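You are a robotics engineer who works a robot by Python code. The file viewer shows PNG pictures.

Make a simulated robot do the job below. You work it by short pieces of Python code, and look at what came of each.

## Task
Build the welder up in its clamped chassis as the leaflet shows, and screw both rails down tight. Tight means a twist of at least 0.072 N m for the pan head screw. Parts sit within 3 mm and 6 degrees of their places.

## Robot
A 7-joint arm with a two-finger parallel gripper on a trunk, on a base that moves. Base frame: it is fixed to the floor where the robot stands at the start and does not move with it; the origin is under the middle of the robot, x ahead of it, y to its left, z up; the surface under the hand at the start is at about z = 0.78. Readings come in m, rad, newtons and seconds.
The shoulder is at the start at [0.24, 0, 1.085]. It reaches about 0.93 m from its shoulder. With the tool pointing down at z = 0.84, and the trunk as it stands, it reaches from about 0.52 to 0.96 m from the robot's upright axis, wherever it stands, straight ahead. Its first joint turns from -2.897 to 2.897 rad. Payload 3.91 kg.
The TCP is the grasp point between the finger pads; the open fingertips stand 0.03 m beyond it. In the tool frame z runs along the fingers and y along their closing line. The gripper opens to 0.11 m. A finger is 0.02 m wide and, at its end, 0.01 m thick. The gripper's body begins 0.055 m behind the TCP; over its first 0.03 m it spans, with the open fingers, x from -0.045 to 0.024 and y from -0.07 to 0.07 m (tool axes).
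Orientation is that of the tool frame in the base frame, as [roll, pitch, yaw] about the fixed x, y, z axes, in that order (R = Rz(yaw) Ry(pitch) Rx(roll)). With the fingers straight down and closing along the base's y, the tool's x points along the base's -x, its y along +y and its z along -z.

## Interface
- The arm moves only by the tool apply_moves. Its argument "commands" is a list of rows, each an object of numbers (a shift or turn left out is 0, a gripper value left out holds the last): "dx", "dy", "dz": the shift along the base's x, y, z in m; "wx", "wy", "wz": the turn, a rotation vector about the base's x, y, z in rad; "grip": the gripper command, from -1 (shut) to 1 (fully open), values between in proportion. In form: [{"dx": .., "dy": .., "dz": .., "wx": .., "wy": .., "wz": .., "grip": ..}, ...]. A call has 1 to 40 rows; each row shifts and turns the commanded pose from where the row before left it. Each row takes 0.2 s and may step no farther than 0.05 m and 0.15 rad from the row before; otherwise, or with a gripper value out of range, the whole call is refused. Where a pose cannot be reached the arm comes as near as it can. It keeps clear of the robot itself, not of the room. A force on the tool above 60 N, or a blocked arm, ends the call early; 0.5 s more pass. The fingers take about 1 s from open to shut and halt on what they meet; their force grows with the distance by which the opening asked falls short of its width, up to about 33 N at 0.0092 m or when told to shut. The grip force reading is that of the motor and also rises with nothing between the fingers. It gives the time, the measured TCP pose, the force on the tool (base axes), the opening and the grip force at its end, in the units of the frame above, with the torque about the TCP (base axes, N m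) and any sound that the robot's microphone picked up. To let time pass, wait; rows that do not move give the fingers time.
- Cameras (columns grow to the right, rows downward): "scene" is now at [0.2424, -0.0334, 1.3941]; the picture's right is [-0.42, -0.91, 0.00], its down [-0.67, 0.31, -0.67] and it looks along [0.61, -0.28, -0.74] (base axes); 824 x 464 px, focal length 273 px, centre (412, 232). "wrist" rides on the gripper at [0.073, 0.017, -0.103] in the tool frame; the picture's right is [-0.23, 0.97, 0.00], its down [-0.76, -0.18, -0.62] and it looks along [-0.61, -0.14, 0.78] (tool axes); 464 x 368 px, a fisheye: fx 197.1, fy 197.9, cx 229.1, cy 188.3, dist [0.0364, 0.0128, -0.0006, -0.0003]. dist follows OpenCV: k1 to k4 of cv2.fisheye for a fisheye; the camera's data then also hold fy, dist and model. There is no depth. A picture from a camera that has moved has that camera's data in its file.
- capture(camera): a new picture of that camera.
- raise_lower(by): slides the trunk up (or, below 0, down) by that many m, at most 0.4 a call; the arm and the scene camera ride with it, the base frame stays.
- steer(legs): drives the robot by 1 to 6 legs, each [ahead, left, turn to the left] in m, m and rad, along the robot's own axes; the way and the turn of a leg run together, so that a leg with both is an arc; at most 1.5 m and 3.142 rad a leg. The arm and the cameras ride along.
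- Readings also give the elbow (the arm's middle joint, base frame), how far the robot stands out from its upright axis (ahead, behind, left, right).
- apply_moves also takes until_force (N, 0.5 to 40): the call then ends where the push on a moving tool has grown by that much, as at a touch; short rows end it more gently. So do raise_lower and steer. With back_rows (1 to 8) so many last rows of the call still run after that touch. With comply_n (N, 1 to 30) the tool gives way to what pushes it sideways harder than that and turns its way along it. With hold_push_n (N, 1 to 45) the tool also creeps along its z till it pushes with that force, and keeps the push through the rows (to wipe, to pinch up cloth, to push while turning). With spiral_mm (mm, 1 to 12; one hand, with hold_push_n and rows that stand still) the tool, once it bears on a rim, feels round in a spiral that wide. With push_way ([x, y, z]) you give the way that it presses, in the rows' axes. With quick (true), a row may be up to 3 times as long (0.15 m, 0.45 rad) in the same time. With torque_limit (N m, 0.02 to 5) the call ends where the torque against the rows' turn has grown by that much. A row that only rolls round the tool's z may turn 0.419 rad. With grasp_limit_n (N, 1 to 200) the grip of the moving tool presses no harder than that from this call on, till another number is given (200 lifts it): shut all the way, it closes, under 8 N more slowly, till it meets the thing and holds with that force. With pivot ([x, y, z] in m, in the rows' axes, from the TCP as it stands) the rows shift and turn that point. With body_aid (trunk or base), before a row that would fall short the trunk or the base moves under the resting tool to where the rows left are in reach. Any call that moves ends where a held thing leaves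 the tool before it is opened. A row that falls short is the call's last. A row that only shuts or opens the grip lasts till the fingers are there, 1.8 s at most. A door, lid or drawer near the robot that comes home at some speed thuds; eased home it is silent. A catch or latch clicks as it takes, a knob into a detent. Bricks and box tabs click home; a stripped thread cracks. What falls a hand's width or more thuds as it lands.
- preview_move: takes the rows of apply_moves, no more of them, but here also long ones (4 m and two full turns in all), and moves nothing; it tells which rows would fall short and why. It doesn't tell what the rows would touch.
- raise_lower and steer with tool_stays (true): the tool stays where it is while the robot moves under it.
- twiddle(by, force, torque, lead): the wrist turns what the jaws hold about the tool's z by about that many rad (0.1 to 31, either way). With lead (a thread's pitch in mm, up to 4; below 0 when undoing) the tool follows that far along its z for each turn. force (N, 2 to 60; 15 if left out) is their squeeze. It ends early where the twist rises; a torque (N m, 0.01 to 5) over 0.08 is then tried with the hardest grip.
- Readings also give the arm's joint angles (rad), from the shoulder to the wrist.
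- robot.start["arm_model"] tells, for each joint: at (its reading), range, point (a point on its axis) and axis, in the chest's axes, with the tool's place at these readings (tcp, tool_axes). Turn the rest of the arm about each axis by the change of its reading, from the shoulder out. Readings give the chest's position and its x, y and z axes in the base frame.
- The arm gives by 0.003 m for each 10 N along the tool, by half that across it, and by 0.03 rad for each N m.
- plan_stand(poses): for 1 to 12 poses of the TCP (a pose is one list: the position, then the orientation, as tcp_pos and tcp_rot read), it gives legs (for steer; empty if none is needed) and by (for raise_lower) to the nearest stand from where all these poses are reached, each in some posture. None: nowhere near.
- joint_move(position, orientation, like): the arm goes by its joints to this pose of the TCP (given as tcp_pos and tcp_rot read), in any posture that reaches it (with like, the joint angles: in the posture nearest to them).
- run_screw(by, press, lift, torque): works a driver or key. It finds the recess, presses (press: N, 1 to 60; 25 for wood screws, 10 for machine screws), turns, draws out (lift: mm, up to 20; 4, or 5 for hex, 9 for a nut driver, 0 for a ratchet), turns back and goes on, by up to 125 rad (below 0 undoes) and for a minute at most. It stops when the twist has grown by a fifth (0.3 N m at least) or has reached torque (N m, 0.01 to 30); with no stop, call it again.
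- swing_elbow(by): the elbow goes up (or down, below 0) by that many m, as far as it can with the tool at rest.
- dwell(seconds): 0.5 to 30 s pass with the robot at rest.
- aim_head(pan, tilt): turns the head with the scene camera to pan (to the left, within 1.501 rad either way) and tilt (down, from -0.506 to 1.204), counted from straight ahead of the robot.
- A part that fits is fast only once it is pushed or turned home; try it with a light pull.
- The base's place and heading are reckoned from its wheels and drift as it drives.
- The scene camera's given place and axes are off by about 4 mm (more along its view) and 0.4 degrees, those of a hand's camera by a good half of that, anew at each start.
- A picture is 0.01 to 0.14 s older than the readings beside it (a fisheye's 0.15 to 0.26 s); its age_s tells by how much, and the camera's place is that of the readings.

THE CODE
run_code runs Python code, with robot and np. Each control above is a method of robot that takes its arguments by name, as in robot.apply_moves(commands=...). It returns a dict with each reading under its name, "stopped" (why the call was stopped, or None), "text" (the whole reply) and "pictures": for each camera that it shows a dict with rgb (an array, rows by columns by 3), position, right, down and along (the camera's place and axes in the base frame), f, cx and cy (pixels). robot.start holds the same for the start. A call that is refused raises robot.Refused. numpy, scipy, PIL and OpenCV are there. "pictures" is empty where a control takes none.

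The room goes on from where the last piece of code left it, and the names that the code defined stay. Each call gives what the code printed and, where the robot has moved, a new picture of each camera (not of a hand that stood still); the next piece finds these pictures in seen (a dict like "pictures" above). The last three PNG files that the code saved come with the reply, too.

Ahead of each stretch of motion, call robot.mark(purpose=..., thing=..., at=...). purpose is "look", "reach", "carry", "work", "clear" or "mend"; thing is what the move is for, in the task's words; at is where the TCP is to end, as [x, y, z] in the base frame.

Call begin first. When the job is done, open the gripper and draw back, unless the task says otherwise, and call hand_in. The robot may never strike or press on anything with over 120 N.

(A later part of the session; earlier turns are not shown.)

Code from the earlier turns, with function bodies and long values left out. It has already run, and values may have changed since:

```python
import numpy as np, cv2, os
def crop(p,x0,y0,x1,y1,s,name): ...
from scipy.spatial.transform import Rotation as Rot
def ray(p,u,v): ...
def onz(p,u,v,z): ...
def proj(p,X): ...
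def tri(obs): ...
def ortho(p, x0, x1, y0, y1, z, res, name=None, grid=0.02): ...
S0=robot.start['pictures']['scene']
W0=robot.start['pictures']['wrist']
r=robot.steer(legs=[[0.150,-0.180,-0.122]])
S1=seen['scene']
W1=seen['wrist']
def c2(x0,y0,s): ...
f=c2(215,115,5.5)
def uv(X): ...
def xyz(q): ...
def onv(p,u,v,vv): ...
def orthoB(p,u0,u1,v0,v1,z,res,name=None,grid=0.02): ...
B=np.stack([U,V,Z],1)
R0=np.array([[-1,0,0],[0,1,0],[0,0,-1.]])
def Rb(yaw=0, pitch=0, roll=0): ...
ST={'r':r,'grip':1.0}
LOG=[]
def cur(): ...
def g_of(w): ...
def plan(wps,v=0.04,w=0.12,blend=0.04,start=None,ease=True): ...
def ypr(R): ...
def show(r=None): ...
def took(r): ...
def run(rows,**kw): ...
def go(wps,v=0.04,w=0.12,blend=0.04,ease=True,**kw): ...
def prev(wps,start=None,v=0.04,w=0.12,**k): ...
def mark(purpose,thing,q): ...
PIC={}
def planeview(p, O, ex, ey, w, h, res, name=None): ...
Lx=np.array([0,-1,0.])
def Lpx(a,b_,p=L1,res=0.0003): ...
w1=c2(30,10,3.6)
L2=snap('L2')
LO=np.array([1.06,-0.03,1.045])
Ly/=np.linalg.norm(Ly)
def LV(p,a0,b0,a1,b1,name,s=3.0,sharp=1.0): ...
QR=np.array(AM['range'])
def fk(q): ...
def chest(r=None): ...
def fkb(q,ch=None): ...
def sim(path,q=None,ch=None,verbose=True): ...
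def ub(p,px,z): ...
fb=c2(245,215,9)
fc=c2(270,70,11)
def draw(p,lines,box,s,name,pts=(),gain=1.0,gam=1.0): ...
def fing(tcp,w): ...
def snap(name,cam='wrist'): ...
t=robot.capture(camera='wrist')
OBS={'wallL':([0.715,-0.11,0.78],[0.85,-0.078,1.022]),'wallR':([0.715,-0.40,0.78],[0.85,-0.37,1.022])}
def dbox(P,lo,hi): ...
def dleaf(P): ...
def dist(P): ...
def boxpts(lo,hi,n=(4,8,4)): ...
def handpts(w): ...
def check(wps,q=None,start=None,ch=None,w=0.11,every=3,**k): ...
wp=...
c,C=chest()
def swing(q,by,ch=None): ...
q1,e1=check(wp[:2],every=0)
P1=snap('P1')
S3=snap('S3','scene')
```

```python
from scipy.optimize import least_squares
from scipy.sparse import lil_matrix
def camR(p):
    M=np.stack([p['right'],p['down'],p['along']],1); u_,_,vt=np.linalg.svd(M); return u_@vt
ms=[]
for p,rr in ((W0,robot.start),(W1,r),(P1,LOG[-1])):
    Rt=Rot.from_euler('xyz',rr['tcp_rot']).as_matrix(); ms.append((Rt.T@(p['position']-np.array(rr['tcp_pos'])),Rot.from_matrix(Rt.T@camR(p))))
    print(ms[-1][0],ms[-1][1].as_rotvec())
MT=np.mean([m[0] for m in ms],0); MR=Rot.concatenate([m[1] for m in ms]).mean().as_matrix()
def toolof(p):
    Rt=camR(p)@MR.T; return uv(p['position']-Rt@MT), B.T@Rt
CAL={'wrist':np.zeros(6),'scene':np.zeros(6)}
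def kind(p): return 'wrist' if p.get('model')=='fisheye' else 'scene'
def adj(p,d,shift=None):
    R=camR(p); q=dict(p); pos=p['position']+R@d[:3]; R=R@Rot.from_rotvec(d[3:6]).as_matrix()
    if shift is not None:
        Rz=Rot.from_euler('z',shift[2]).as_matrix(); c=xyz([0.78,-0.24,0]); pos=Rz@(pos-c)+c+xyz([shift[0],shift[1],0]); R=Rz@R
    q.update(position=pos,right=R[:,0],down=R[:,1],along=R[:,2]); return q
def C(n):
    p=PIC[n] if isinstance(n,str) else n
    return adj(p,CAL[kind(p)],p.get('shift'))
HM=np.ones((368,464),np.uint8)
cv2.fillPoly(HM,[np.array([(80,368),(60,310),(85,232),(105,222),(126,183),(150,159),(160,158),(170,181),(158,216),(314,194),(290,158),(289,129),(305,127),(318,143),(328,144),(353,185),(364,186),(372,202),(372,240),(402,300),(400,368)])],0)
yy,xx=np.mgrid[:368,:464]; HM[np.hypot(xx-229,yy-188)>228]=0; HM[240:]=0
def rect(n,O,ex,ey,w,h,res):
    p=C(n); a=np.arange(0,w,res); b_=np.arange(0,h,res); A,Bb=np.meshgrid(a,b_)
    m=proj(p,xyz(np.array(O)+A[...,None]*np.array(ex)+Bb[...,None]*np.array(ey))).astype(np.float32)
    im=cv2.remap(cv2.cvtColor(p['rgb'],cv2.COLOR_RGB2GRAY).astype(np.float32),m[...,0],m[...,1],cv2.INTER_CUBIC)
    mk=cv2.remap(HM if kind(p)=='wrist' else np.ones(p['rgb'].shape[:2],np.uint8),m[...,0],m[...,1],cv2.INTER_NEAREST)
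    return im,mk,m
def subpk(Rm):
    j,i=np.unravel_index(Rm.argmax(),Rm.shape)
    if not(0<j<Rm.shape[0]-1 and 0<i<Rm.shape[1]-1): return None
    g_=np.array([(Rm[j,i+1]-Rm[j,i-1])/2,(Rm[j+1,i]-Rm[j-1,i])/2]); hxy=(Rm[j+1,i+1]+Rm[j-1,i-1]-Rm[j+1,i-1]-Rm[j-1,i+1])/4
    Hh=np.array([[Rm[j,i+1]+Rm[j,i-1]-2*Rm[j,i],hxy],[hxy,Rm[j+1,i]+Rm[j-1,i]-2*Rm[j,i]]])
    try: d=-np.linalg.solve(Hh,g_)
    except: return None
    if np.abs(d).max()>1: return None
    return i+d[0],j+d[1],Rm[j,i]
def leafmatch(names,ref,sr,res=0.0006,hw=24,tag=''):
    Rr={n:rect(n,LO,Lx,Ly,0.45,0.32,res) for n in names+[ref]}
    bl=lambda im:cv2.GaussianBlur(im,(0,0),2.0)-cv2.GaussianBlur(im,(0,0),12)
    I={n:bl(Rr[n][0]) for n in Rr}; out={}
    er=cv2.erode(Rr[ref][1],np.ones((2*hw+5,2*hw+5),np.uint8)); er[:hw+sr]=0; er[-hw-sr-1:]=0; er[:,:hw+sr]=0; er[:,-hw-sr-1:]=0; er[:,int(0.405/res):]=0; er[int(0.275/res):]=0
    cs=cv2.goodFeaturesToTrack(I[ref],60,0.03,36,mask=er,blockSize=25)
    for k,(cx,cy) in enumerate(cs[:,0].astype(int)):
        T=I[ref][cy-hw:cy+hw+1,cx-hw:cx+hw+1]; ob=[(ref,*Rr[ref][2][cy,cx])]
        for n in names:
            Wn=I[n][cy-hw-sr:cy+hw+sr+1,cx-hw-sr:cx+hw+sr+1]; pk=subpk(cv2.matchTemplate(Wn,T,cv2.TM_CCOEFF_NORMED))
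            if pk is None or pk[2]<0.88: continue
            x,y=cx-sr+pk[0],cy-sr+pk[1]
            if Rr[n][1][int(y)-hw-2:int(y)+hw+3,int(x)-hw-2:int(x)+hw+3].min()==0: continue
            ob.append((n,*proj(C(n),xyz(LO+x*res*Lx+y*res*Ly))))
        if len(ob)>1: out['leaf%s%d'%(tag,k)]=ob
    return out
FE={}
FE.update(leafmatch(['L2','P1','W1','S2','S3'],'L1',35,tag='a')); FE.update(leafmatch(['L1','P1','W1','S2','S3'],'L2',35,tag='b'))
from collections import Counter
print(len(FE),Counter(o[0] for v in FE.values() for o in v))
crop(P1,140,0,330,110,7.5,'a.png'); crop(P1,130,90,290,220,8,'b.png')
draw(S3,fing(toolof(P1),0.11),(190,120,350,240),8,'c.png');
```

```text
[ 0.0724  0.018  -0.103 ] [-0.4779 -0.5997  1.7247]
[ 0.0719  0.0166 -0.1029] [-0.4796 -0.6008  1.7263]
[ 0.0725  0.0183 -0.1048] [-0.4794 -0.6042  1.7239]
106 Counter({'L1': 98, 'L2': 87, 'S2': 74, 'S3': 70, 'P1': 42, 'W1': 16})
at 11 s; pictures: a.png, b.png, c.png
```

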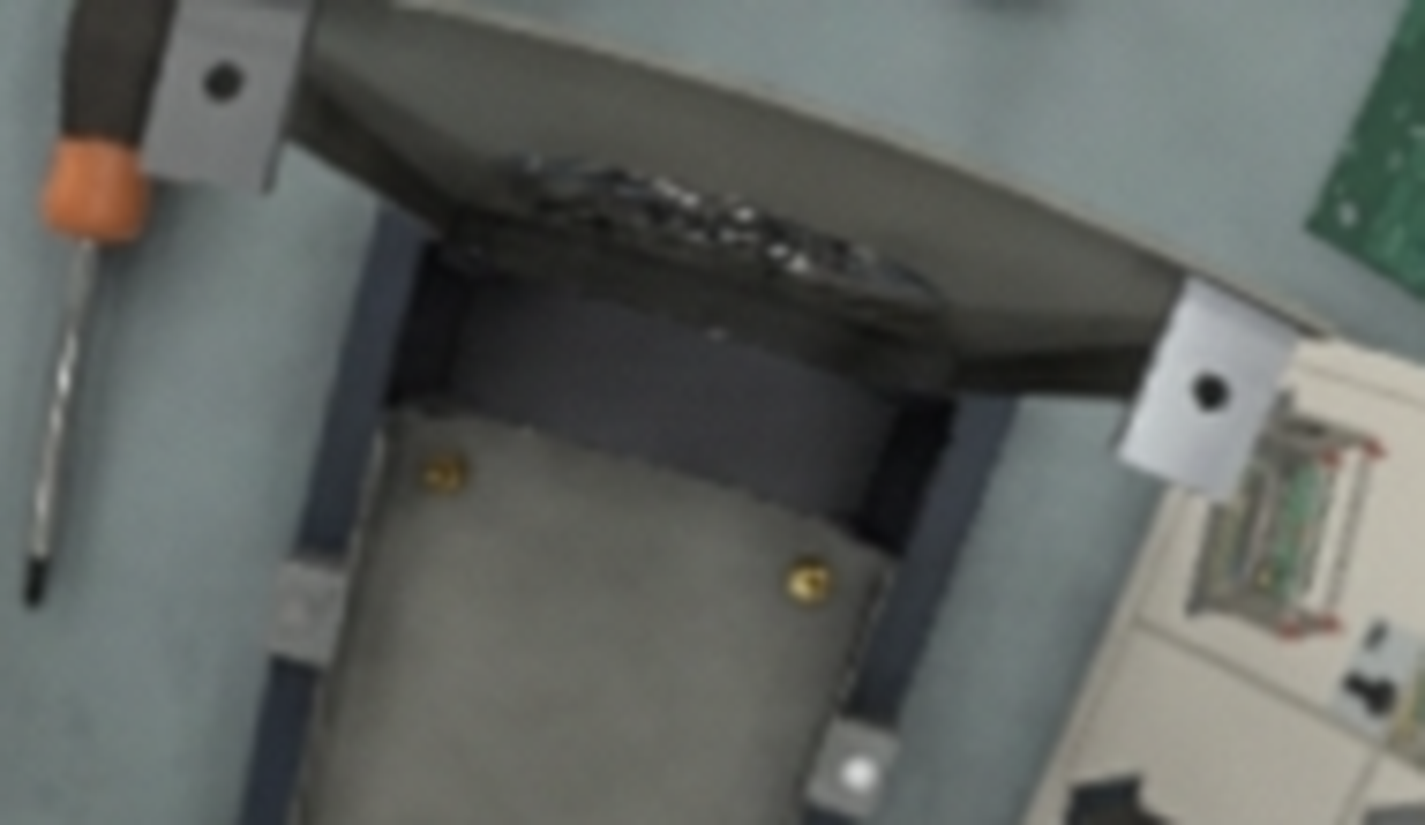

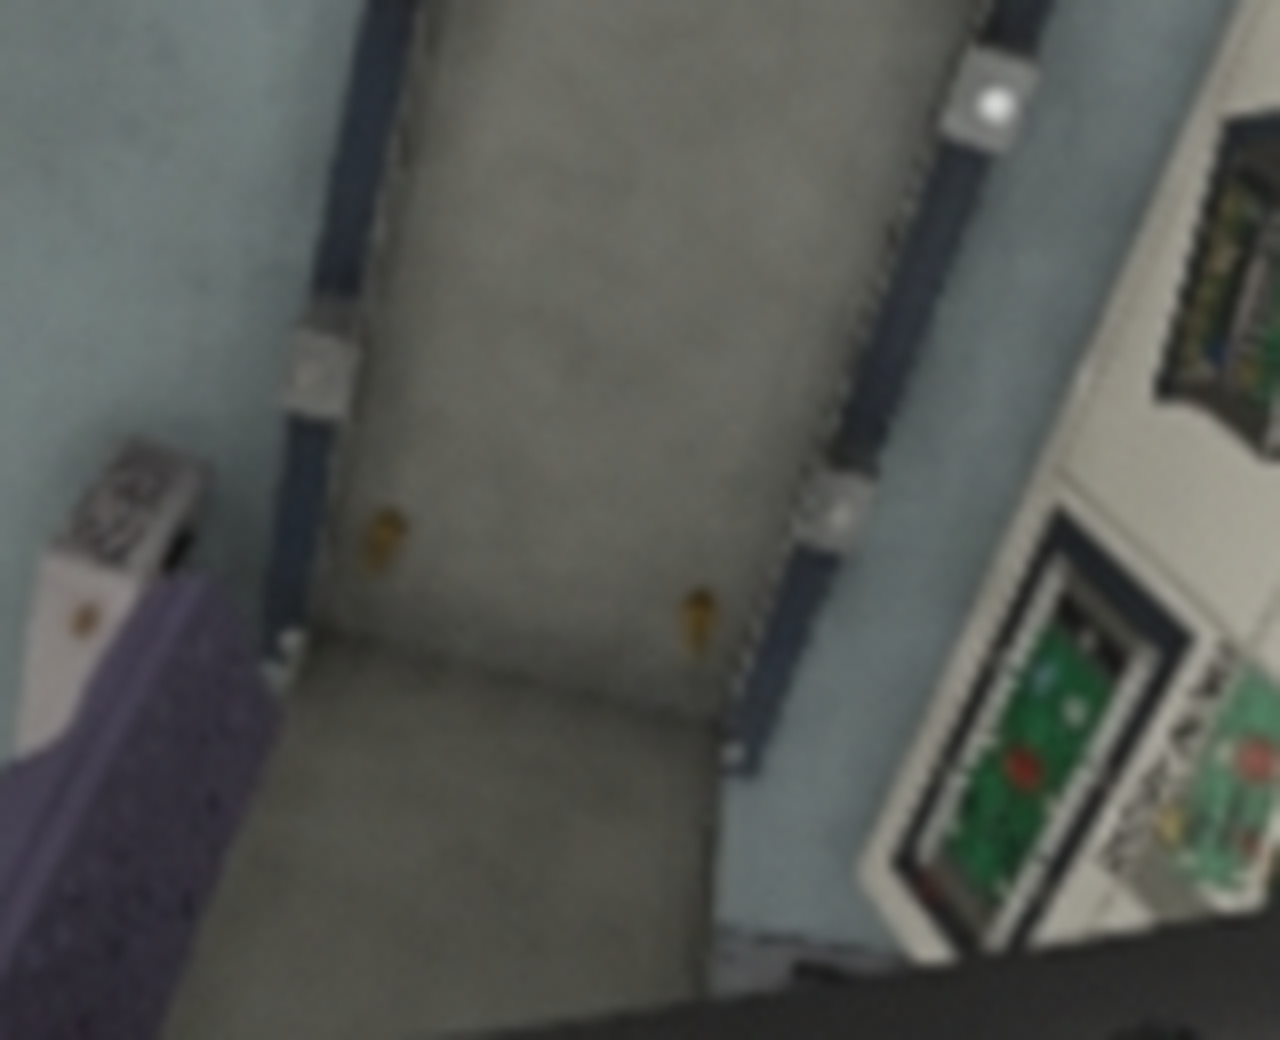

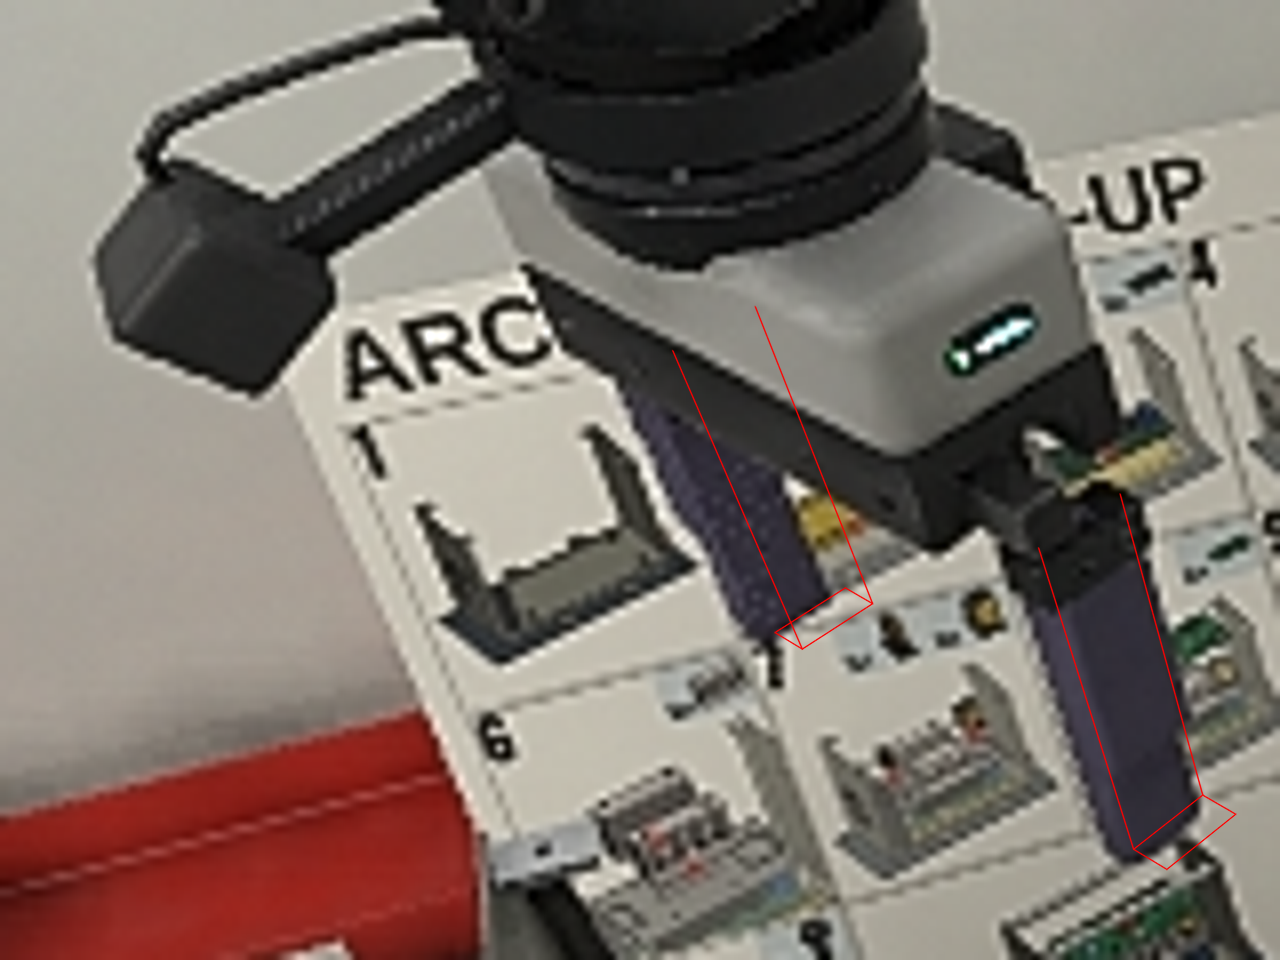

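```python
print(S1['position'],PIC['S2']['position'],S3['position'],S1['along'],S3['along'])
MT=np.array([0.0727,0.0174,-0.1032]); MR=R0.T@camR(W0)
def blob(n,px,rad=2.2,sign=-1):
    p=PIC[n]; g_=cv2.cvtColor(p['rgb'],cv2.COLOR_RGB2GRAY).astype(np.float32); c=np.array(px,float)
    for _ in range(6):
        t=np.linspace(-rad,rad,21); X,Y=np.meshgrid(t,t); rr=np.hypot(X,Y)
        I=sign*cv2.remap(g_,(c[0]+X).astype(np.float32),(c[1]+Y).astype(np.float32),cv2.INTER_CUBIC)
        ring=(rr>0.8*rad)&(rr<=rad); bg=np.median(I[ring]); pk=I[rr<0.6*rad].max()
        Wt=np.clip(I-(bg+0.3*(pk-bg)),0,None)*(rr<=rad)
        c=c+np.array([(Wt*X).sum(),(Wt*Y).sum()])/max(Wt.sum(),1e-6)
    return (n,c[0],c[1])
pa=c2(140,0,7.5); pb=c2(130,90,8); lb=c2(90,110,5)
FE['tabLN']=[blob('P1',pa(223,81),4.5),blob('S1',fb(157,508)),blob('W1',fc(861,499),3)]
FE['tabLF']=[blob('P1',pa(1210,392),4.5),blob('S1',fb(120,97),1.8)]
FE['tabRN']=[blob('S1',f(1175,567),1.8),blob('W1',w1(361,527),3)]
FE['tabRF']=[blob('S1',f(1045,385),1.5),blob('W1',w1(473,728),2),blob('L1',c2(0,0,6)(248,805),6)]
FE['jigRN']=[blob('W1',w1(459,340),3,1),blob('S1',f(1227,940),2.5,1),('P1',*pb(291,641))]
FE['jigLN']=[blob('W1',w1(997,230),3,1),blob('S1',f(424,1260),2.5,1)]
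FE['drvtip']=[('P1',*pa(33,607)),('W1',*w1(742,129)),('S1',369.8,352.3)]
for k in ['tabLN','tabLF','tabRN','tabRF','jigRN','jigLN']: print(k,[(n,round(a,2),round(b_,2)) for n,a,b_ in FE[k]])
TOOLOBS=[('L2',(0.0095,0.055,0.03),lb(1016,116),0.6),('L2',(-0.0095,0.055,0.03),lb(1022,222),0.8),('L2',(0.0095,-0.055,0.03),lb(335,260),0.6),('L2',(-0.0095,-0.055,0.03),lb(377,355),0.8)]
sa=c2(270,130,9); sc=c2(190,120,8)
SCOBS=[('S1','W1',(0.0095,0.055,0.03),sa(398,872),0.7),('S1','W1',(0.0095,-0.055,0.03),sa(1075,666),0.7),('S3','P1',(-0.0095,0.055,0.03),sc(828,592),0.7),('S3','P1',(0.0095,0.055,0.03),sc(765,640),0.9)]
def BA(FE,posesig=(0.0001,0.0003),groups=None,verbose=True):
    names=sorted({o[0] for v in FE.values() for o in v}); wn=[n for n in names if kind(PIC[n])=='wrist']
    gs=sorted({PIC[n].get('stand',1) for n in names}-{CURST}); keys=list(FE)
    X0=np.array([tri([(C(n),a,b_) for n,a,b_ in FE[k]])[0] for k in keys])
    by={n:(np.array([i for i,k in enumerate(keys) for o in FE[k] if o[0]==n]),np.array([o[1:3] for k in keys for o in FE[k] if o[0]==n]),np.array([ (0.35 if k.startswith('leaf') else 0.25) for k in keys for o in FE[k] if o[0]==n])) for n in names}
    n0=12+6*len(wn)+3*len(gs)
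    def cams(x):
        out={}
        for n in names:
            p=PIC[n]; d=x[:6]+x[12+6*wn.index(n):18+6*wn.index(n)] if n in wn else x[6:12]
            st=p.get('stand',1); sh=None if st==CURST else x[12+6*len(wn)+3*gs.index(st):][:3]
            out[n]=adj(p,d,sh)
        return out
    def res(x,detail=False):
        cs=cams(x); X=x[n0:].reshape(-1,3); rs=[]; det={}
        for n in names:
            ix,px,sg=by[n]; e=proj(cs[n],X[ix])-px; det[n]=(ix,e); rs.append((e/sg[:,None]).ravel())
        te=[]
        for n,pt,px,sg in TOOLOBS:
            tp,tR=toolof(PIC[n]); e=proj(adj(PIC[n],x[:6]),xyz(tp+tR@np.array(pt)))-px; rs.append(e/sg); te.append(e)
        for n,wname,pt,px,sg in SCOBS:
            tp,tR=toolof(PIC[wname]); e=proj(adj(PIC[n],x[6:12]),xyz(tp+tR@np.array(pt)))-px; rs.append(e/sg); te.append(e)
        rs.append(x[:12]/np.array([.003]*3+[.006]*3+[.005]*3+[.008]*3))
        rs.append(x[12:12+6*len(wn)]/np.tile([posesig[0]]*3+[posesig[1]]*3,len(wn))); rs.append(x[12+6*len(wn):n0]/0.02)
        return (det,te) if detail else np.concatenate(rs)
    x0=np.r_[CAL['wrist'],CAL['scene'],np.zeros(n0-12),X0.ravel()]
    s=least_squares(res,x0,loss='soft_l1',f_scale=1.5,x_scale=0.001,max_nfev=30)
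    x=s.x; det,te=res(x,True); cov=np.linalg.pinv(s.jac.T@s.jac); sd=np.sqrt(np.diag(cov))
    CAL['wrist']=x[:6].copy(); CAL['scene']=x[6:12].copy()
    for p in PIC.values():
        st=p.get('stand',1); p['shift']=x[12+6*len(wn)+3*gs.index(st):][:3].copy() if st in gs else (None if st==CURST else p.get('shift'))
    PX={k:uv(x[n0+3*i:n0+3*i+3]) for i,k in enumerate(keys)}
    if verbose:
        print('wrist',x[:6]*1000,'\n   sd',sd[:6]*1000); print('scene',x[6:12]*1000,'\n   sd',sd[6:12]*1000); print('shifts',gs,x[12+6*len(wn):n0]*1000)
        print({n:(len(det[n][0]),round(float(np.sqrt((det[n][1]**2).mean())),2)) for n in names}); print('tool',np.round(te,2).tolist())
        for i,k in enumerate(keys):
            if not k.startswith('leaf'): print(k,PX[k],'sd',np.round(sd[n0+3*i:n0+3*i+3]*1000,1),{n:np.round(det[n][1][list(det[n][0]).index(i)],1).tolist() for n in names if i in det[n][0]})
    return PX
CURST=1; S0['stand']=0; W0['stand']=0
# the three scene pictures share one pose: keep one look per point
for k in list(FE):
    ns=[o[0] for o in FE[k]]
    if 'S2' in ns and 'S3' in ns: FE[k]=[o for o in FE[k] if o[0]!='S3']
import time; t0=time.time(); PX=BA(FE); print(time.time()-t0)
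Lp=np.array([v for k,v in PX.items() if k.startswith('leaf')]); cm=np.median(Lp,0); nn=np.linalg.svd(Lp-Lp.mean(0))[2][2]; print(Lp.mean(0),nn,np.std((Lp-cm)@nn))
```

```text
[ 0.3743 -0.2474  1.3941] [ 0.3744 -0.2475  1.3944] [ 0.3741 -0.2472  1.3946] [ 0.5737 -0.3481 -0.7414] [ 0.574  -0.3485 -0.741 ]
tabLN [('P1', np.float64(169.28), np.float64(10.51)), ('S1', np.float64(262.05), np.float64(271.04)), ('W1', np.float64(347.8), np.float64(115.01))]
tabLF [('P1', np.float64(301.01), np.float64(51.86)), ('S1', np.float64(257.58), np.float64(225.39))]
tabRN [('S1', np.float64(427.69), np.float64(217.67)), ('W1', np.float64(129.74), np.float64(156.05))]
tabRF [('S1', np.float64(404.45), np.float64(184.56)), ('W1', np.float64(160.71), np.float64(211.94)), ('L1', np.float64(41.01), np.float64(134.21))]
jigRN [('W1', np.float64(157.17), np.float64(103.88)), ('S1', np.float64(437.53), np.float64(285.54)), ('P1', 165.88, 169.62)]
jigLN [('W1', np.float64(306.8), np.float64(73.6)), ('S1', np.float64(291.43), np.float64(344.34))]
wrist [ 4.072   0.1435 -6.5188 -5.618   4.9257  2.0748] 
   sd [0.4119 0.352  0.2834 1.0194 0.9112 1.2118]
scene [2.156  2.9085 3.0309 3.2932 7.2433 8.6342] 
   sd [1.1141 1.0877 0.9916 1.5678 1.4406 1.1982]
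shifts [] []
{'L1': (99, 0.09), 'L2': (87, 0.06), 'P1': (46, 0.1), 'S1': (7, 0.15), 'S2': (74, 0.09), 'S3': (22, 0.65), 'W1': (22, 0.21)}
tool [[-3.65, 0.14], [-3.35, 0.04], [0.25, -0.28], [0.59, -1.61], [1.91, -0.71], [-1.22, 0.01], [1.0, 1.21], [0.42, 0.67]]
tabLN [ 0.7266 -0.0886  1.0258] sd [0.4 0.4 0.7] {'P1': [0.1, 0.1], 'S1': [-0.0, -0.3], 'W1': [0.2, -0.7]}
tabLF [ 0.8374 -0.0893  1.0253] sd [0.5 0.4 1.1] {'P1': [-0.0, 0.1], 'S1': [-0.1, 0.1]}
tabRN [ 0.7255 -0.3855  1.0219] sd [0.8 1.2 1.6] {'S1': [-0.1, 0.2], 'W1': [-0.0, 0.1]}
tabRF [ 0.8343 -0.3849  1.025 ] sd [0.4 0.8 0.6] {'L1': [0.0, 0.0], 'S1': [-0.1, 0.0], 'W1': [-0.2, -0.0]}
jigRN [ 0.7055 -0.4141  0.7872] sd [0.7 1.  1.6] {'P1': [0.2, -0.1], 'S1': [-0.2, -0.2], 'W1': [-0.3, -0.4]}
jigLN [ 0.7112 -0.0555  0.7852] sd [1.  0.9 2.7] {'S1': [-0.0, -0.2], 'W1': [-0.0, 0.0]}
drvtip [ 0.6243 -0.2051  0.7819] sd [0.6 0.6 1.4] {'P1': [0.1, -0.3], 'S1': [-0.1, -0.2], 'W1': [-0.4, -0.1]}
8.5296471118927
[ 0.9917 -0.2502  0.9197] [ 0.8558 -0.0004 -0.5174] 0.006774835200564179
at 11 s; pictures: none, as the robot has not moved
```

```python
for k in list(FE):
    if k.startswith('leaf'):
        e=[np.linalg.norm(proj(C(n),xyz(PX[k]))-[a,b_]) for n,a,b_ in FE[k]]
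        if max(e)>0.6 or abs((PX[k]-cm)@np.array([0.866,0,-0.5]))>0.006: del FE[k]
TO_,SO_=TOOLOBS,SCOBS; TOOLOBS=[]; SCOBS=[]
PX=BA(FE)
Lp=np.array([v for k,v in PX.items() if k.startswith('leaf')]); cm=np.median(Lp,0); nn=np.linalg.svd(Lp-Lp.mean(0))[2][2]; print(len(Lp),Lp.mean(0),nn,np.std((Lp-cm)@nn))
def intool(n,px,axis,val):
    p=C(n); tp,tR=toolof(PIC[n]); o=tR.T@(uv(p['position'])-tp); d=tR.T@uv(ray(p,*px)); return o+d*(val-o[axis])/d[axis]
for n,pt,px,sg in TO_: print(pt,intool(n,px,2,0.03))
```

```text
wrist [ 5.3124  0.7778 -5.6025 -2.9672  3.1868 -0.9185] 
   sd [0.9736 1.3682 0.7123 1.937  2.1752 2.3453]
scene [1.2886 2.3613 6.3216 3.6416 5.9764 6.9583] 
   sd [1.7538 2.5212 2.4781 2.7962 2.515  2.4723]
shifts [] []
{'L1': (2, 0.08), 'L2': (8, 0.03), 'P1': (8, 0.07), 'S1': (7, 0.09), 'S2': (7, 0.18), 'S3': (2, 0.09), 'W1': (7, 0.14)}
tool []
tabLN [ 0.7273 -0.089   1.0258] sd [0.4 1.4 2.1] {'P1': [0.1, 0.0], 'S1': [0.0, -0.2], 'W1': [0.0, -0.2]}
tabLF [ 0.8382 -0.0896  1.0249] sd [1.  1.2 2.3] {'P1': [0.0, -0.0], 'S1': [0.0, -0.0]}
tabRN [ 0.7253 -0.3834  1.0239] sd [1.  1.5 2.5] {'S1': [-0.1, 0.1], 'W1': [-0.1, 0.1]}
tabRF [ 0.8348 -0.3837  1.0247] sd [0.7 0.9 1.9] {'L1': [0.0, 0.1], 'S1': [0.0, 0.2], 'W1': [0.0, -0.0]}
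jigRN [ 0.706  -0.4125  0.7897] sd [1.1 1.  3.2] {'P1': [0.1, 0.1], 'S1': [-0.0, -0.0], 'W1': [0.0, -0.1]}
jigLN [ 0.7101 -0.057   0.789 ] sd [1.2 1.9 4.3] {'S1': [0.1, 0.0], 'W1': [0.1, 0.0]}
drvtip [ 0.625  -0.205   0.7848] sd [1.2 1.1 3.2] {'P1': [-0.1, -0.2], 'S1': [-0.0, 0.0], 'W1': [-0.2, 0.2]}
9 [ 1.017  -0.266   0.9696] [-0.8613  0.0006  0.5081] 0.0003898894338341559
(0.0095, 0.055, 0.03) [0.0086 0.0585 0.03  ]
(-0.0095, 0.055, 0.03) [-0.0104  0.0584  0.03  ]
(0.0095, -0.055, 0.03) [ 0.0085 -0.0544  0.03  ]
(-0.0095, -0.055, 0.03) [-0.0117 -0.0553  0.03  ]
at 11 s; pictures: none, as the robot has not moved
```

```python
Ly=np.array([-0.508,0,-0.8613]); Ly/=np.linalg.norm(Ly); LO=np.array([1.017,-0.035,0.9696])-Ly*0.092
for k in list(FE):
    if k.startswith('leaf'): del FE[k]
FE.update(leafmatch(['L2','P1','W1','S2'],'L1',6,tag='a')); FE.update(leafmatch(['L1','P1','W1','S2'],'L2',6,tag='b'))
PX=BA(FE,verbose=False)
for k in list(FE):
    if k.startswith('leaf'):
        e=[np.linalg.norm(proj(C(n),xyz(PX[k]))-[a,b_]) for n,a,b_ in FE[k]]
        if max(e)>0.6 or sum(o[0]!='S2' for o in FE[k])<2: del FE[k]
PX=BA(FE)
Lp=np.array([v for k,v in PX.items() if k.startswith('leaf')]); cm=Lp.mean(0); nn=np.linalg.svd(Lp-Lp.mean(0))[2][2]; print(len(Lp),Lp.mean(0),nn,np.std((Lp-cm)@nn))
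for n,pt,px,sg in TO_: print(pt,intool(n,px,2,0.03))
draw(P1,[],(185,5,280,80),15,'a.png',gain=2.2,gam=0.8)
draw(S1,[],(255,245,325,340),13,'b.png',gain=2.2,gam=0.8)
draw(W1,[],(270,75,335,145),15,'c.png',gain=2.2,gam=0.8);
```

```text
Traceback (most recent call last):
  File "code22", line 5, in <module>
    FE.update(leafmatch(['L2','P1','W1','S2'],'L1',6,tag='a')); FE.update(leafmatch(['L1','P1','W1','S2'],'L2',6,tag='b'))
              ~~~~~~~~~^^^^^^^^^^^^^^^^^^^^^^^^^^^^^^^^^^^^^^
  File "code19", line 53, in leafmatch
    if Rr[n][1][int(y)-hw-2:int(y)+hw+3,int(x)-hw-2:int(x)+hw+3].min()==0: continue
       ~~~~~~~~~~~~~~~~~~~~~~~~~~~~~~~~~~~~~~~~~~~~~~~~~~~~~~~~~~~~~^^
ValueError: zero-size array to reduction operation minimum which has no identity
at 11 s; pictures: none, as the robot has not moved
```

```python
LO=np.array([1.017,-0.025,0.9696])-Ly*0.10
def safe_lm(*a,**k):
    for sr in (12,16,20):
        try: return leafmatch(*a,sr,**k)
        except ValueError: pass
FE.update(safe_lm(['L2','P1','W1','S2'],'L1',tag='a')); FE.update(safe_lm(['L1','P1','W1','S2'],'L2',tag='b'))
PX=BA(FE,verbose=False)
for k in list(FE):
    if k.startswith('leaf'):
        e=[np.linalg.norm(proj(C(n),xyz(PX[k]))-[a,b_]) for n,a,b_ in FE[k]]
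        if max(e)>0.6 or sum(o[0]!='S2' for o in FE[k])<2: del FE[k]
PX=BA(FE)
Lp=np.array([v for k,v in PX.items() if k.startswith('leaf')]); cm=Lp.mean(0); nn=np.linalg.svd(Lp-Lp.mean(0))[2][2]; print(len(Lp),Lp.mean(0),nn,np.std((Lp-cm)@nn))
for n,pt,px,sg in TO_: print(pt,intool(n,px,2,0.03))
draw(P1,[],(185,5,280,80),15,'a.png',gain=2.2,gam=0.8)
draw(S1,[],(255,245,325,340),13,'b.png',gain=2.2,gam=0.8)
draw(W1,[],(270,75,335,145),15,'c.png',gain=2.2,gam=0.8);
```

```text
wrist [ 5.8395  0.9449 -5.6041 -2.6279  1.8894 -1.5378] 
   sd [1.0432 1.4827 0.9343 2.1243 2.358  2.6788]
scene [1.0028 1.8774 6.3478 2.876  6.4831 6.7749] 
   sd [1.9489 2.5794 2.8476 2.9295 2.88   2.7095]
shifts [] []
{'L1': (2, 0.12), 'L2': (2, 0.03), 'P1': (6, 0.07), 'S1': (7, 0.08), 'S2': (3, 0.15), 'W1': (7, 0.16)}
tool []
tabLN [ 0.7275 -0.0889  1.0257] sd [0.5 1.6 2.2] {'P1': [0.0, 0.0], 'S1': [-0.0, -0.2], 'W1': [0.0, -0.2]}
tabLF [ 0.8386 -0.0895  1.0246] sd [1.1 1.4 2.5] {'P1': [0.0, -0.0], 'S1': [0.0, -0.0]}
tabRN [ 0.7255 -0.3834  1.0239] sd [1.1 1.5 2.7] {'S1': [-0.1, 0.1], 'W1': [-0.1, 0.1]}
tabRF [ 0.835  -0.3837  1.0248] sd [0.9 1.  2.1] {'L1': [0.0, 0.0], 'S1': [0.0, 0.2], 'W1': [0.0, -0.0]}
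jigRN [ 0.7059 -0.4126  0.7899] sd [1.2 1.1 3.6] {'P1': [0.1, 0.1], 'S1': [0.0, -0.0], 'W1': [0.0, -0.1]}
jigLN [ 0.7101 -0.057   0.7888] sd [1.3 2.2 4.6] {'S1': [0.2, 0.0], 'W1': [0.2, 0.0]}
drvtip [ 0.6249 -0.2051  0.7849] sd [1.3 1.2 3.6] {'P1': [-0.1, -0.1], 'S1': [-0.0, 0.0], 'W1': [-0.1, 0.2]}
3 [ 1.0043 -0.2509  0.9513] [ 0.8737 -0.0391 -0.4849] 2.1347858480263914e-18
(0.0095, 0.055, 0.03) [0.0084 0.0587 0.03  ]
(-0.0095, 0.055, 0.03) [-0.0106  0.0587  0.03  ]
(0.0095, -0.055, 0.03) [ 0.0083 -0.0543  0.03  ]
(-0.0095, -0.055, 0.03) [-0.0119 -0.0551  0.03  ]
at 11 s; pictures: a.png, b.png, c.png
```

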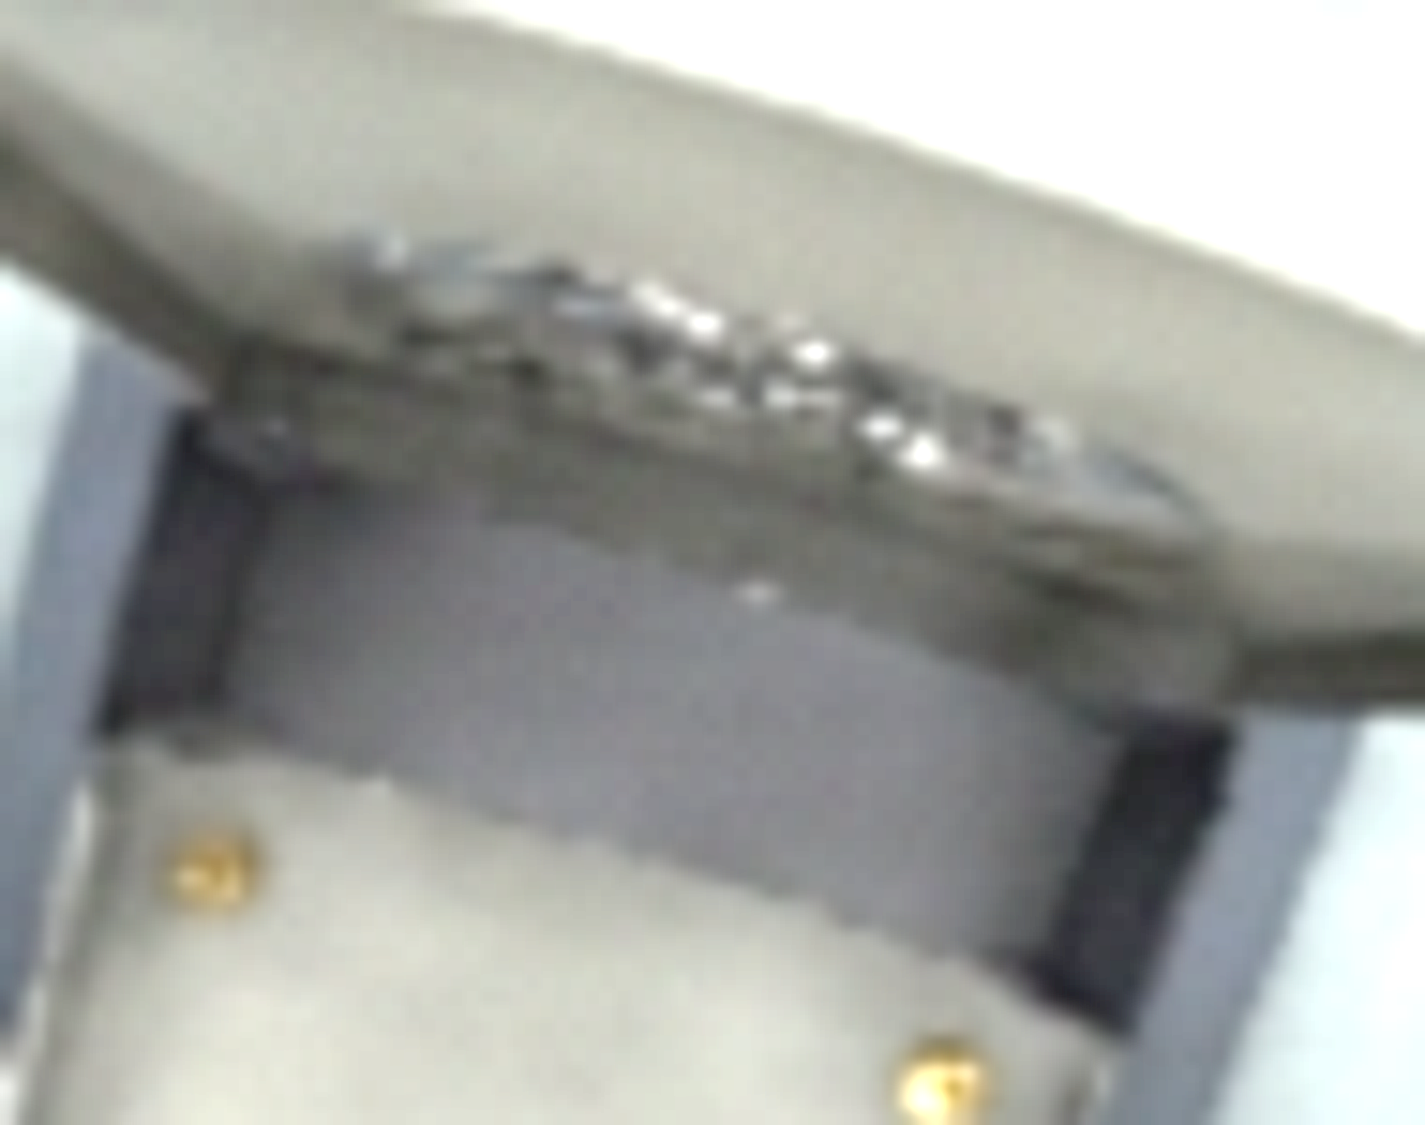

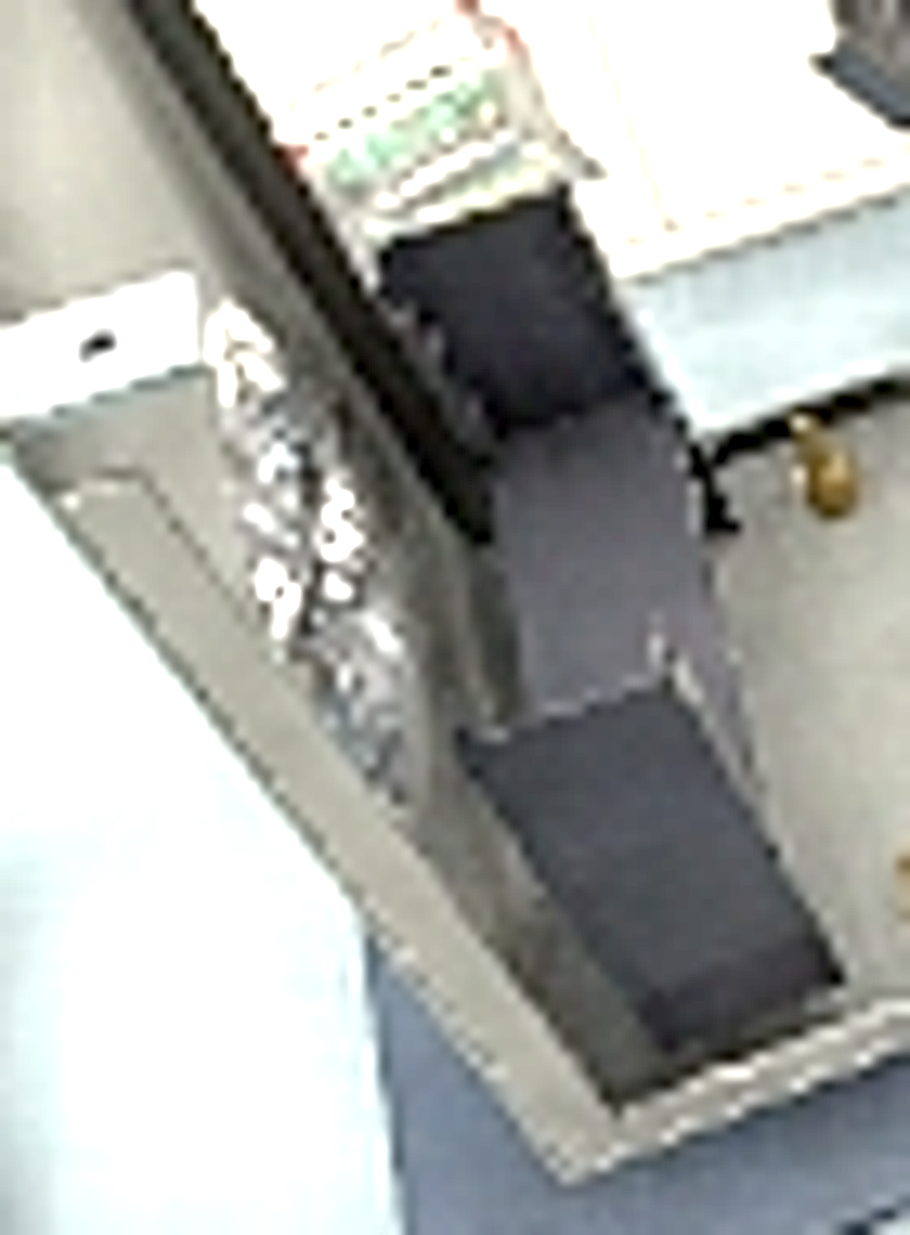

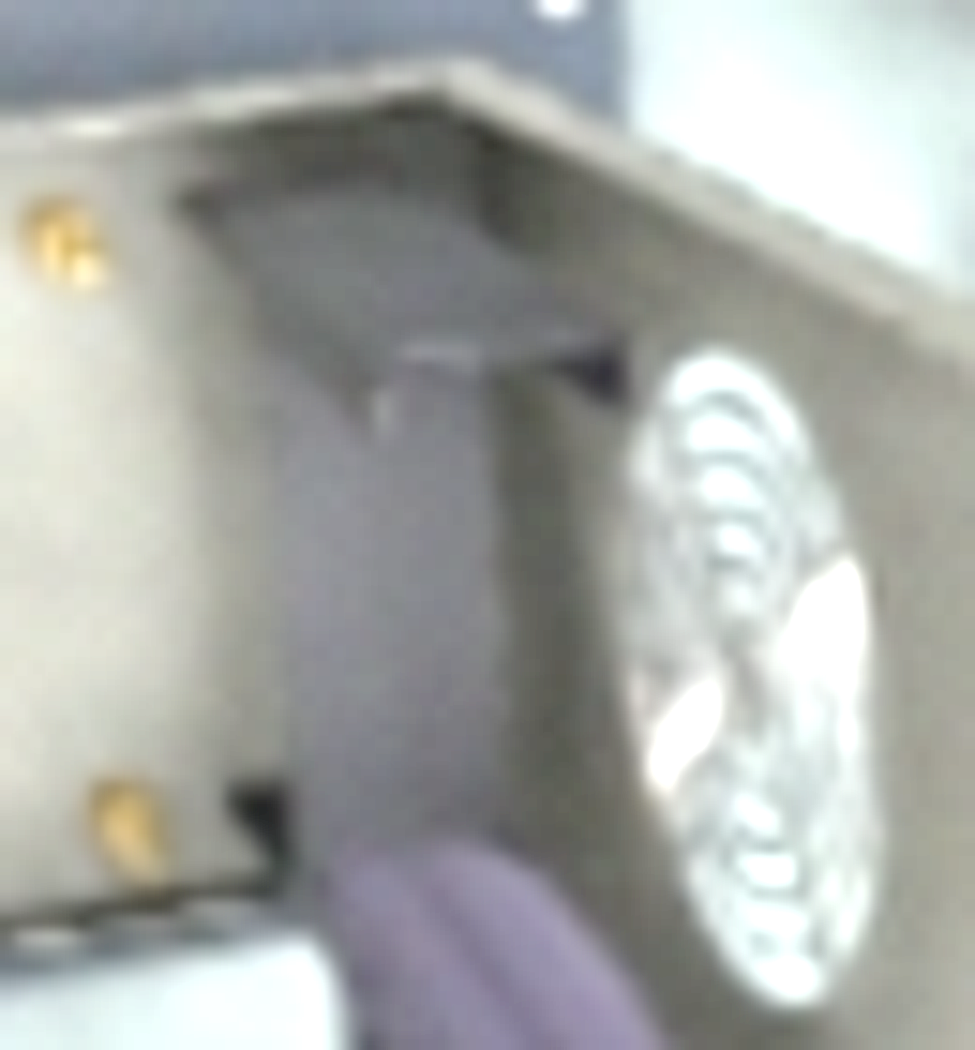

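```python
def shift(a,b_,box=(120,10,350,120)):
    x0,y0,x1,y1=box
    A=cv2.cvtColor(a['rgb'],cv2.COLOR_RGB2GRAY)[y0:y1,x0:x1].astype(np.float32); Bq=cv2.cvtColor(b_['rgb'],cv2.COLOR_RGB2GRAY)[y0:y1,x0:x1].astype(np.float32)
    M=np.eye(2,3,dtype=np.float32); cc,M=cv2.findTransformECC(A,Bq,M,cv2.MOTION_TRANSLATION); return M[:,2],cc
print('L2',shift(L2,t['pictures']['wrist']))
Pn=snap('Pn'); print('P1',shift(P1,Pn),P1['position'],Pn['position'],P1['along'],Pn['along'],P1['age_s'],Pn['age_s'])
F2={}; F2.update(safe_lm(['L2','P1','W1','S2'],'L1',tag='a')); F2.update(safe_lm(['L1','P1','W1','S2'],'L2',tag='b')); print(len(F2))
for k in list(F2)[::8]:
    X,e=tri([(C(n),a,b_) for n,a,b_ in F2[k]]); print(k,uv(X),[(o[0],x.tolist()) for o,x in zip(F2[k],e)])
```

```text
L2 (array([0.0025, 0.0014], dtype=float32), 0.9999583861566116)
P1 (array([-0.0048,  0.0009], dtype=float32), 0.9999532853993572) [ 0.759  -0.2098  1.1944] [ 0.759  -0.2098  1.1944] [ 0.1033 -0.6109 -0.785 ] [ 0.1033 -0.6109 -0.785 ] 0.182 0.182
101
leafa0 [ 1.0584 -0.077   1.0332] [('L1', [-0.09, 0.21]), ('S2', [-0.02, 0.15])]
leafa9 [ 1.0285 -0.101   0.9814] [('L1', [-0.14, 0.47]), ('P1', [-0.12, -0.18]), ('S2', [-0.0, 0.17])]
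leafa18 [ 1.0223 -0.1565  0.9743] [('L1', [0.49, 0.9]), ('L2', [-0.5, -1.12]), ('P1', [-0.01, -0.02]), ('S2', [0.09, 0.03])]
leafa26 [ 0.9775 -0.0738  0.8951] [('L1', [0.54, 0.62]), ('L2', [-0.98, -1.16]), ('P1', [0.14, -0.02])]
leafa36 [ 0.9703 -0.276   0.8849] [('L1', [0.39, 0.69]), ('L2', [-0.39, -0.85]), ('S2', [0.11, -0.02])]
leafa47 [ 0.9359 -0.4192  0.8452] [('L1', [-0.1, -0.62]), ('W1', [0.14, 0.34]), ('S2', [0.14, -0.0])]
leafa55 [ 0.9641 -0.2232  0.8722] [('L1', [0.12, 0.46]), ('L2', [-0.63, -1.15]), ('W1', [0.3, 0.37]), ('S2', [0.23, 0.11])]
leafb3 [ 0.9986 -0.1959  0.9324] [('L2', [-0.47, -1.08]), ('L1', [0.39, 0.85]), ('S2', [0.07, 0.01])]
leafb11 [ 1.0139 -0.0625  0.9587] [('L2', [-0.71, -1.08]), ('L1', [0.53, 0.74]), ('P1', [-0.06, -0.03]), ('S2', [0.0, -0.01])]
leafb19 [ 0.9972 -0.3771  0.9347] [('L2', [-0.5, -0.6]), ('L1', [0.51, 0.74]), ('S2', [0.09, 0.04])]
leafb27 [ 1.0214 -0.229   0.9782] [('L2', [-0.21, -0.08]), ('S2', [-0.09, -0.03])]
leafb36 [ 1.0131 -0.3603  0.9615] [('L2', [-0.55, -0.72]), ('L1', [0.38, 0.76])]
leafb44 [ 0.9956 -0.4254  0.9329] [('L2', [-0.47, -0.47]), ('L1', [0.5, 0.61]), ('S2', [0.08, 0.03])]
at 11 s; pictures: none, as the robot has not moved
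```

```python
def C(n,own=True):
    p=PIC[n] if isinstance(n,str) else n
    return adj(p,CAL[kind(p)]+(p.get('dpose',np.zeros(6)) if own else 0),p.get('shift'))
def BA(FE,posesig=(0.0007,0.003),verbose=True,fingers=True):
    names=sorted({o[0] for v in FE.values() for o in v}); wn=[n for n in names if kind(PIC[n])=='wrist']
    gs=sorted({PIC[n].get('stand',1) for n in names}-{CURST}); keys=list(FE)
    X0=np.array([tri([(C(n),a,b_) for n,a,b_ in FE[k]])[0] for k in keys])
    by={n:(np.array([i for i,k in enumerate(keys) for o in FE[k] if o[0]==n]),np.array([o[1:3] for k in keys for o in FE[k] if o[0]==n]),np.array([0.25 for k in keys for o in FE[k] if o[0]==n])) for n in names}
    n1=12+6*len(wn)+3*len(gs); n0=n1+2
    def cams(x):
        out={}
        for n in names:
            p=PIC[n]; d=x[:6]+x[12+6*wn.index(n):18+6*wn.index(n)] if n in wn else x[6:12]
            st=p.get('stand',1); sh=None if st==CURST else x[12+6*len(wn)+3*gs.index(st):][:3]
            out[n]=adj(p,d,sh)
        return out
    rob=lambda e:e/np.sqrt(np.sqrt(1+(e/1.5)**2))
    def res(x,detail=False):
        cs=cams(x); X=x[n0:].reshape(-1,3); rs=[]; det={}; hg,hw=x[n1:n0]
        for n in names:
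            ix,px,sg=by[n]; e=proj(cs[n],X[ix])-px; det[n]=(ix,e); rs.append(rob((e/sg[:,None]).ravel()))
        te=[]; fp=lambda pt:np.array([np.sign(pt[0])*(0.0095+hw),np.sign(pt[1])*(0.056+hg),pt[2]])
        if fingers:
          for n,pt,px,sg in TO_:
            tp,tR=toolof(PIC[n]); e=proj(adj(PIC[n],x[:6]),xyz(tp+tR@fp(pt)))-px; rs.append(e/sg); te.append(e)
          for n,wname,pt,px,sg in SO_:
            tp,tR=toolof(PIC[wname]); st=PIC[n].get('stand',1); e=proj(adj(PIC[n],x[6:12]),xyz(tp+tR@fp(pt)))-px; rs.append(e/(1.5*sg)); te.append(e)
        rs.append(x[:12]/np.array([.003]*3+[.005]*3+[.005]*3+[.008]*3)); rs.append(x[n1:n0]/0.001)
        rs.append(x[12:12+6*len(wn)]/np.tile([posesig[0]]*3+[posesig[1]]*3,len(wn))); rs.append(x[12+6*len(wn):n1]/0.02)
        return (det,te) if detail else np.concatenate(rs)
    x0=np.r_[CAL['wrist'],CAL['scene'],np.concatenate([PIC[n].get('dpose',np.zeros(6)) for n in wn]),np.zeros(n0-12-6*len(wn)),X0.ravel()]
    s=least_squares(res,x0,x_scale=0.001,max_nfev=25)
    x=s.x; det,te=res(x,True); cov=np.linalg.pinv(s.jac.T@s.jac); sd=np.sqrt(np.diag(cov))
    CAL['wrist']=x[:6].copy(); CAL['scene']=x[6:12].copy()
    for i,n in enumerate(wn): PIC[n]['dpose']=x[12+6*i:18+6*i].copy()
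    for p in PIC.values():
        st=p.get('stand',1); p['shift']=x[12+6*len(wn)+3*gs.index(st):][:3].copy() if st in gs else (None if st==CURST else p.get('shift'))
    PX={k:uv(x[n0+3*i:n0+3*i+3]) for i,k in enumerate(keys)}
    if verbose:
        print('wrist',x[:6]*1000,'\n   sd',sd[:6]*1000); print('scene',x[6:12]*1000,'\n   sd',sd[6:12]*1000); print('shifts',gs,x[12+6*len(wn):n1]*1000,'fing',x[n1:n0]*1000)
        for n in wn:
            tp,tR=toolof(PIC[n]); Rc=B.T@camR(PIC[n]); d=PIC[n]['dpose']; w_=Rc@d[3:]; dp=Rc@d[:3]+np.cross(w_,tp-uv(PIC[n]['position']))
            print(n,'tcp',tp,'ypr',np.round(ypr(tR),2),'corr mm',np.round(dp*1000,1),'deg',np.round(np.degrees(w_),2))
        print({n:(len(det[n][0]),round(float(np.sqrt((det[n][1]**2).mean())),2)) for n in names}); print('tool',np.round(te,2).tolist())
        for i,k in enumerate(keys):
            if not k.startswith('leaf'): print(k,PX[k],'sd',np.round(sd[n0+3*i:n0+3*i+3]*1000,1),{n:np.round(det[n][1][list(det[n][0]).index(i)],1).tolist() for n in names if i in det[n][0]})
    return PX
for k in list(FE):
    if k.startswith('leaf'): del FE[k]
FE.update({k:v for k,v in F2.items() if sum(o[0]!='S2' for o in v)>=2 and (len(v)>2)})
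PX=BA(FE)
```

```text
wrist [ 3.5487  0.3663 -5.4845 -1.4121  1.8422  0.8606] 
   sd [0.5025 0.523  0.9185 2.5473 2.4814 2.3873]
scene [ 2.4548  0.8067  4.277  -0.7687  7.6792  8.4738] 
   sd [1.3718 1.4855 1.8526 2.6556 2.1435 2.4647]
shifts [] [] fing [0.4254 0.1618]
L1 tcp [ 0.916  -0.312   1.0395] ypr [ 0.23 37.81 -0.09] corr mm [-0.   0.4  0.8] deg [0.1  0.01 0.04]
L2 tcp [ 0.9673 -0.1969  1.0137] ypr [-0.39 52.5   0.41] corr mm [-0.4  0.3 -0.9] deg [-0.03  0.16 -0.11]
P1 tcp [ 0.7996 -0.1873  1.0909] ypr [-60.03  -0.26  -0.18] corr mm [ 1.  -0.6 -0.8] deg [-0.06 -0.16 -0.  ]
W1 tcp [ 0.7104 -0.2453  1.14  ] ypr [0.41 0.04 0.05] corr mm [-0.1  0.4  0.7] deg [ 0.07 -0.14  0.19]
{'L1': (74, 0.04), 'L2': (62, 0.03), 'P1': (43, 0.06), 'S1': (7, 0.08), 'S2': (74, 0.05), 'W1': (19, 0.12)}
tool [[-0.22, -0.08], [-0.06, 0.33], [-0.46, 0.22], [0.09, -0.73], [0.27, 0.01], [-0.7, -0.03], [-0.07, 0.76], [-0.82, 0.34]]
tabLN [ 0.7269 -0.0896  1.0252] sd [0.8 0.7 1. ] {'P1': [0.0, -0.1], 'S1': [0.1, -0.1], 'W1': [-0.0, -0.1]}
tabLF [ 0.8372 -0.0906  1.0251] sd [0.9 0.7 1.3] {'P1': [-0.0, 0.0], 'S1': [-0.0, 0.0]}
tabRN [ 0.7255 -0.3861  1.0217] sd [1.2 1.3 1.8] {'S1': [-0.1, 0.1], 'W1': [-0.1, 0.1]}
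tabRF [ 0.8347 -0.3856  1.0241] sd [1.  1.  0.9] {'L1': [0.0, -0.0], 'S1': [-0.2, -0.1], 'W1': [-0.2, -0.1]}
jigRN [ 0.7051 -0.4148  0.7856] sd [1.4 1.4 2.2] {'P1': [0.2, 0.1], 'S1': [-0.1, -0.0], 'W1': [-0.1, -0.5]}
jigLN [ 0.7099 -0.0564  0.7855] sd [1.5 1.3 2.9] {'S1': [0.1, 0.0], 'W1': [0.1, 0.0]}
drvtip [ 0.6239 -0.2057  0.7808] sd [1.3 1.1 2. ] {'P1': [-0.0, -0.2], 'S1': [0.0, -0.0], 'W1': [-0.1, 0.1]}
at 11 s; pictures: none, as the robot has not moved
```

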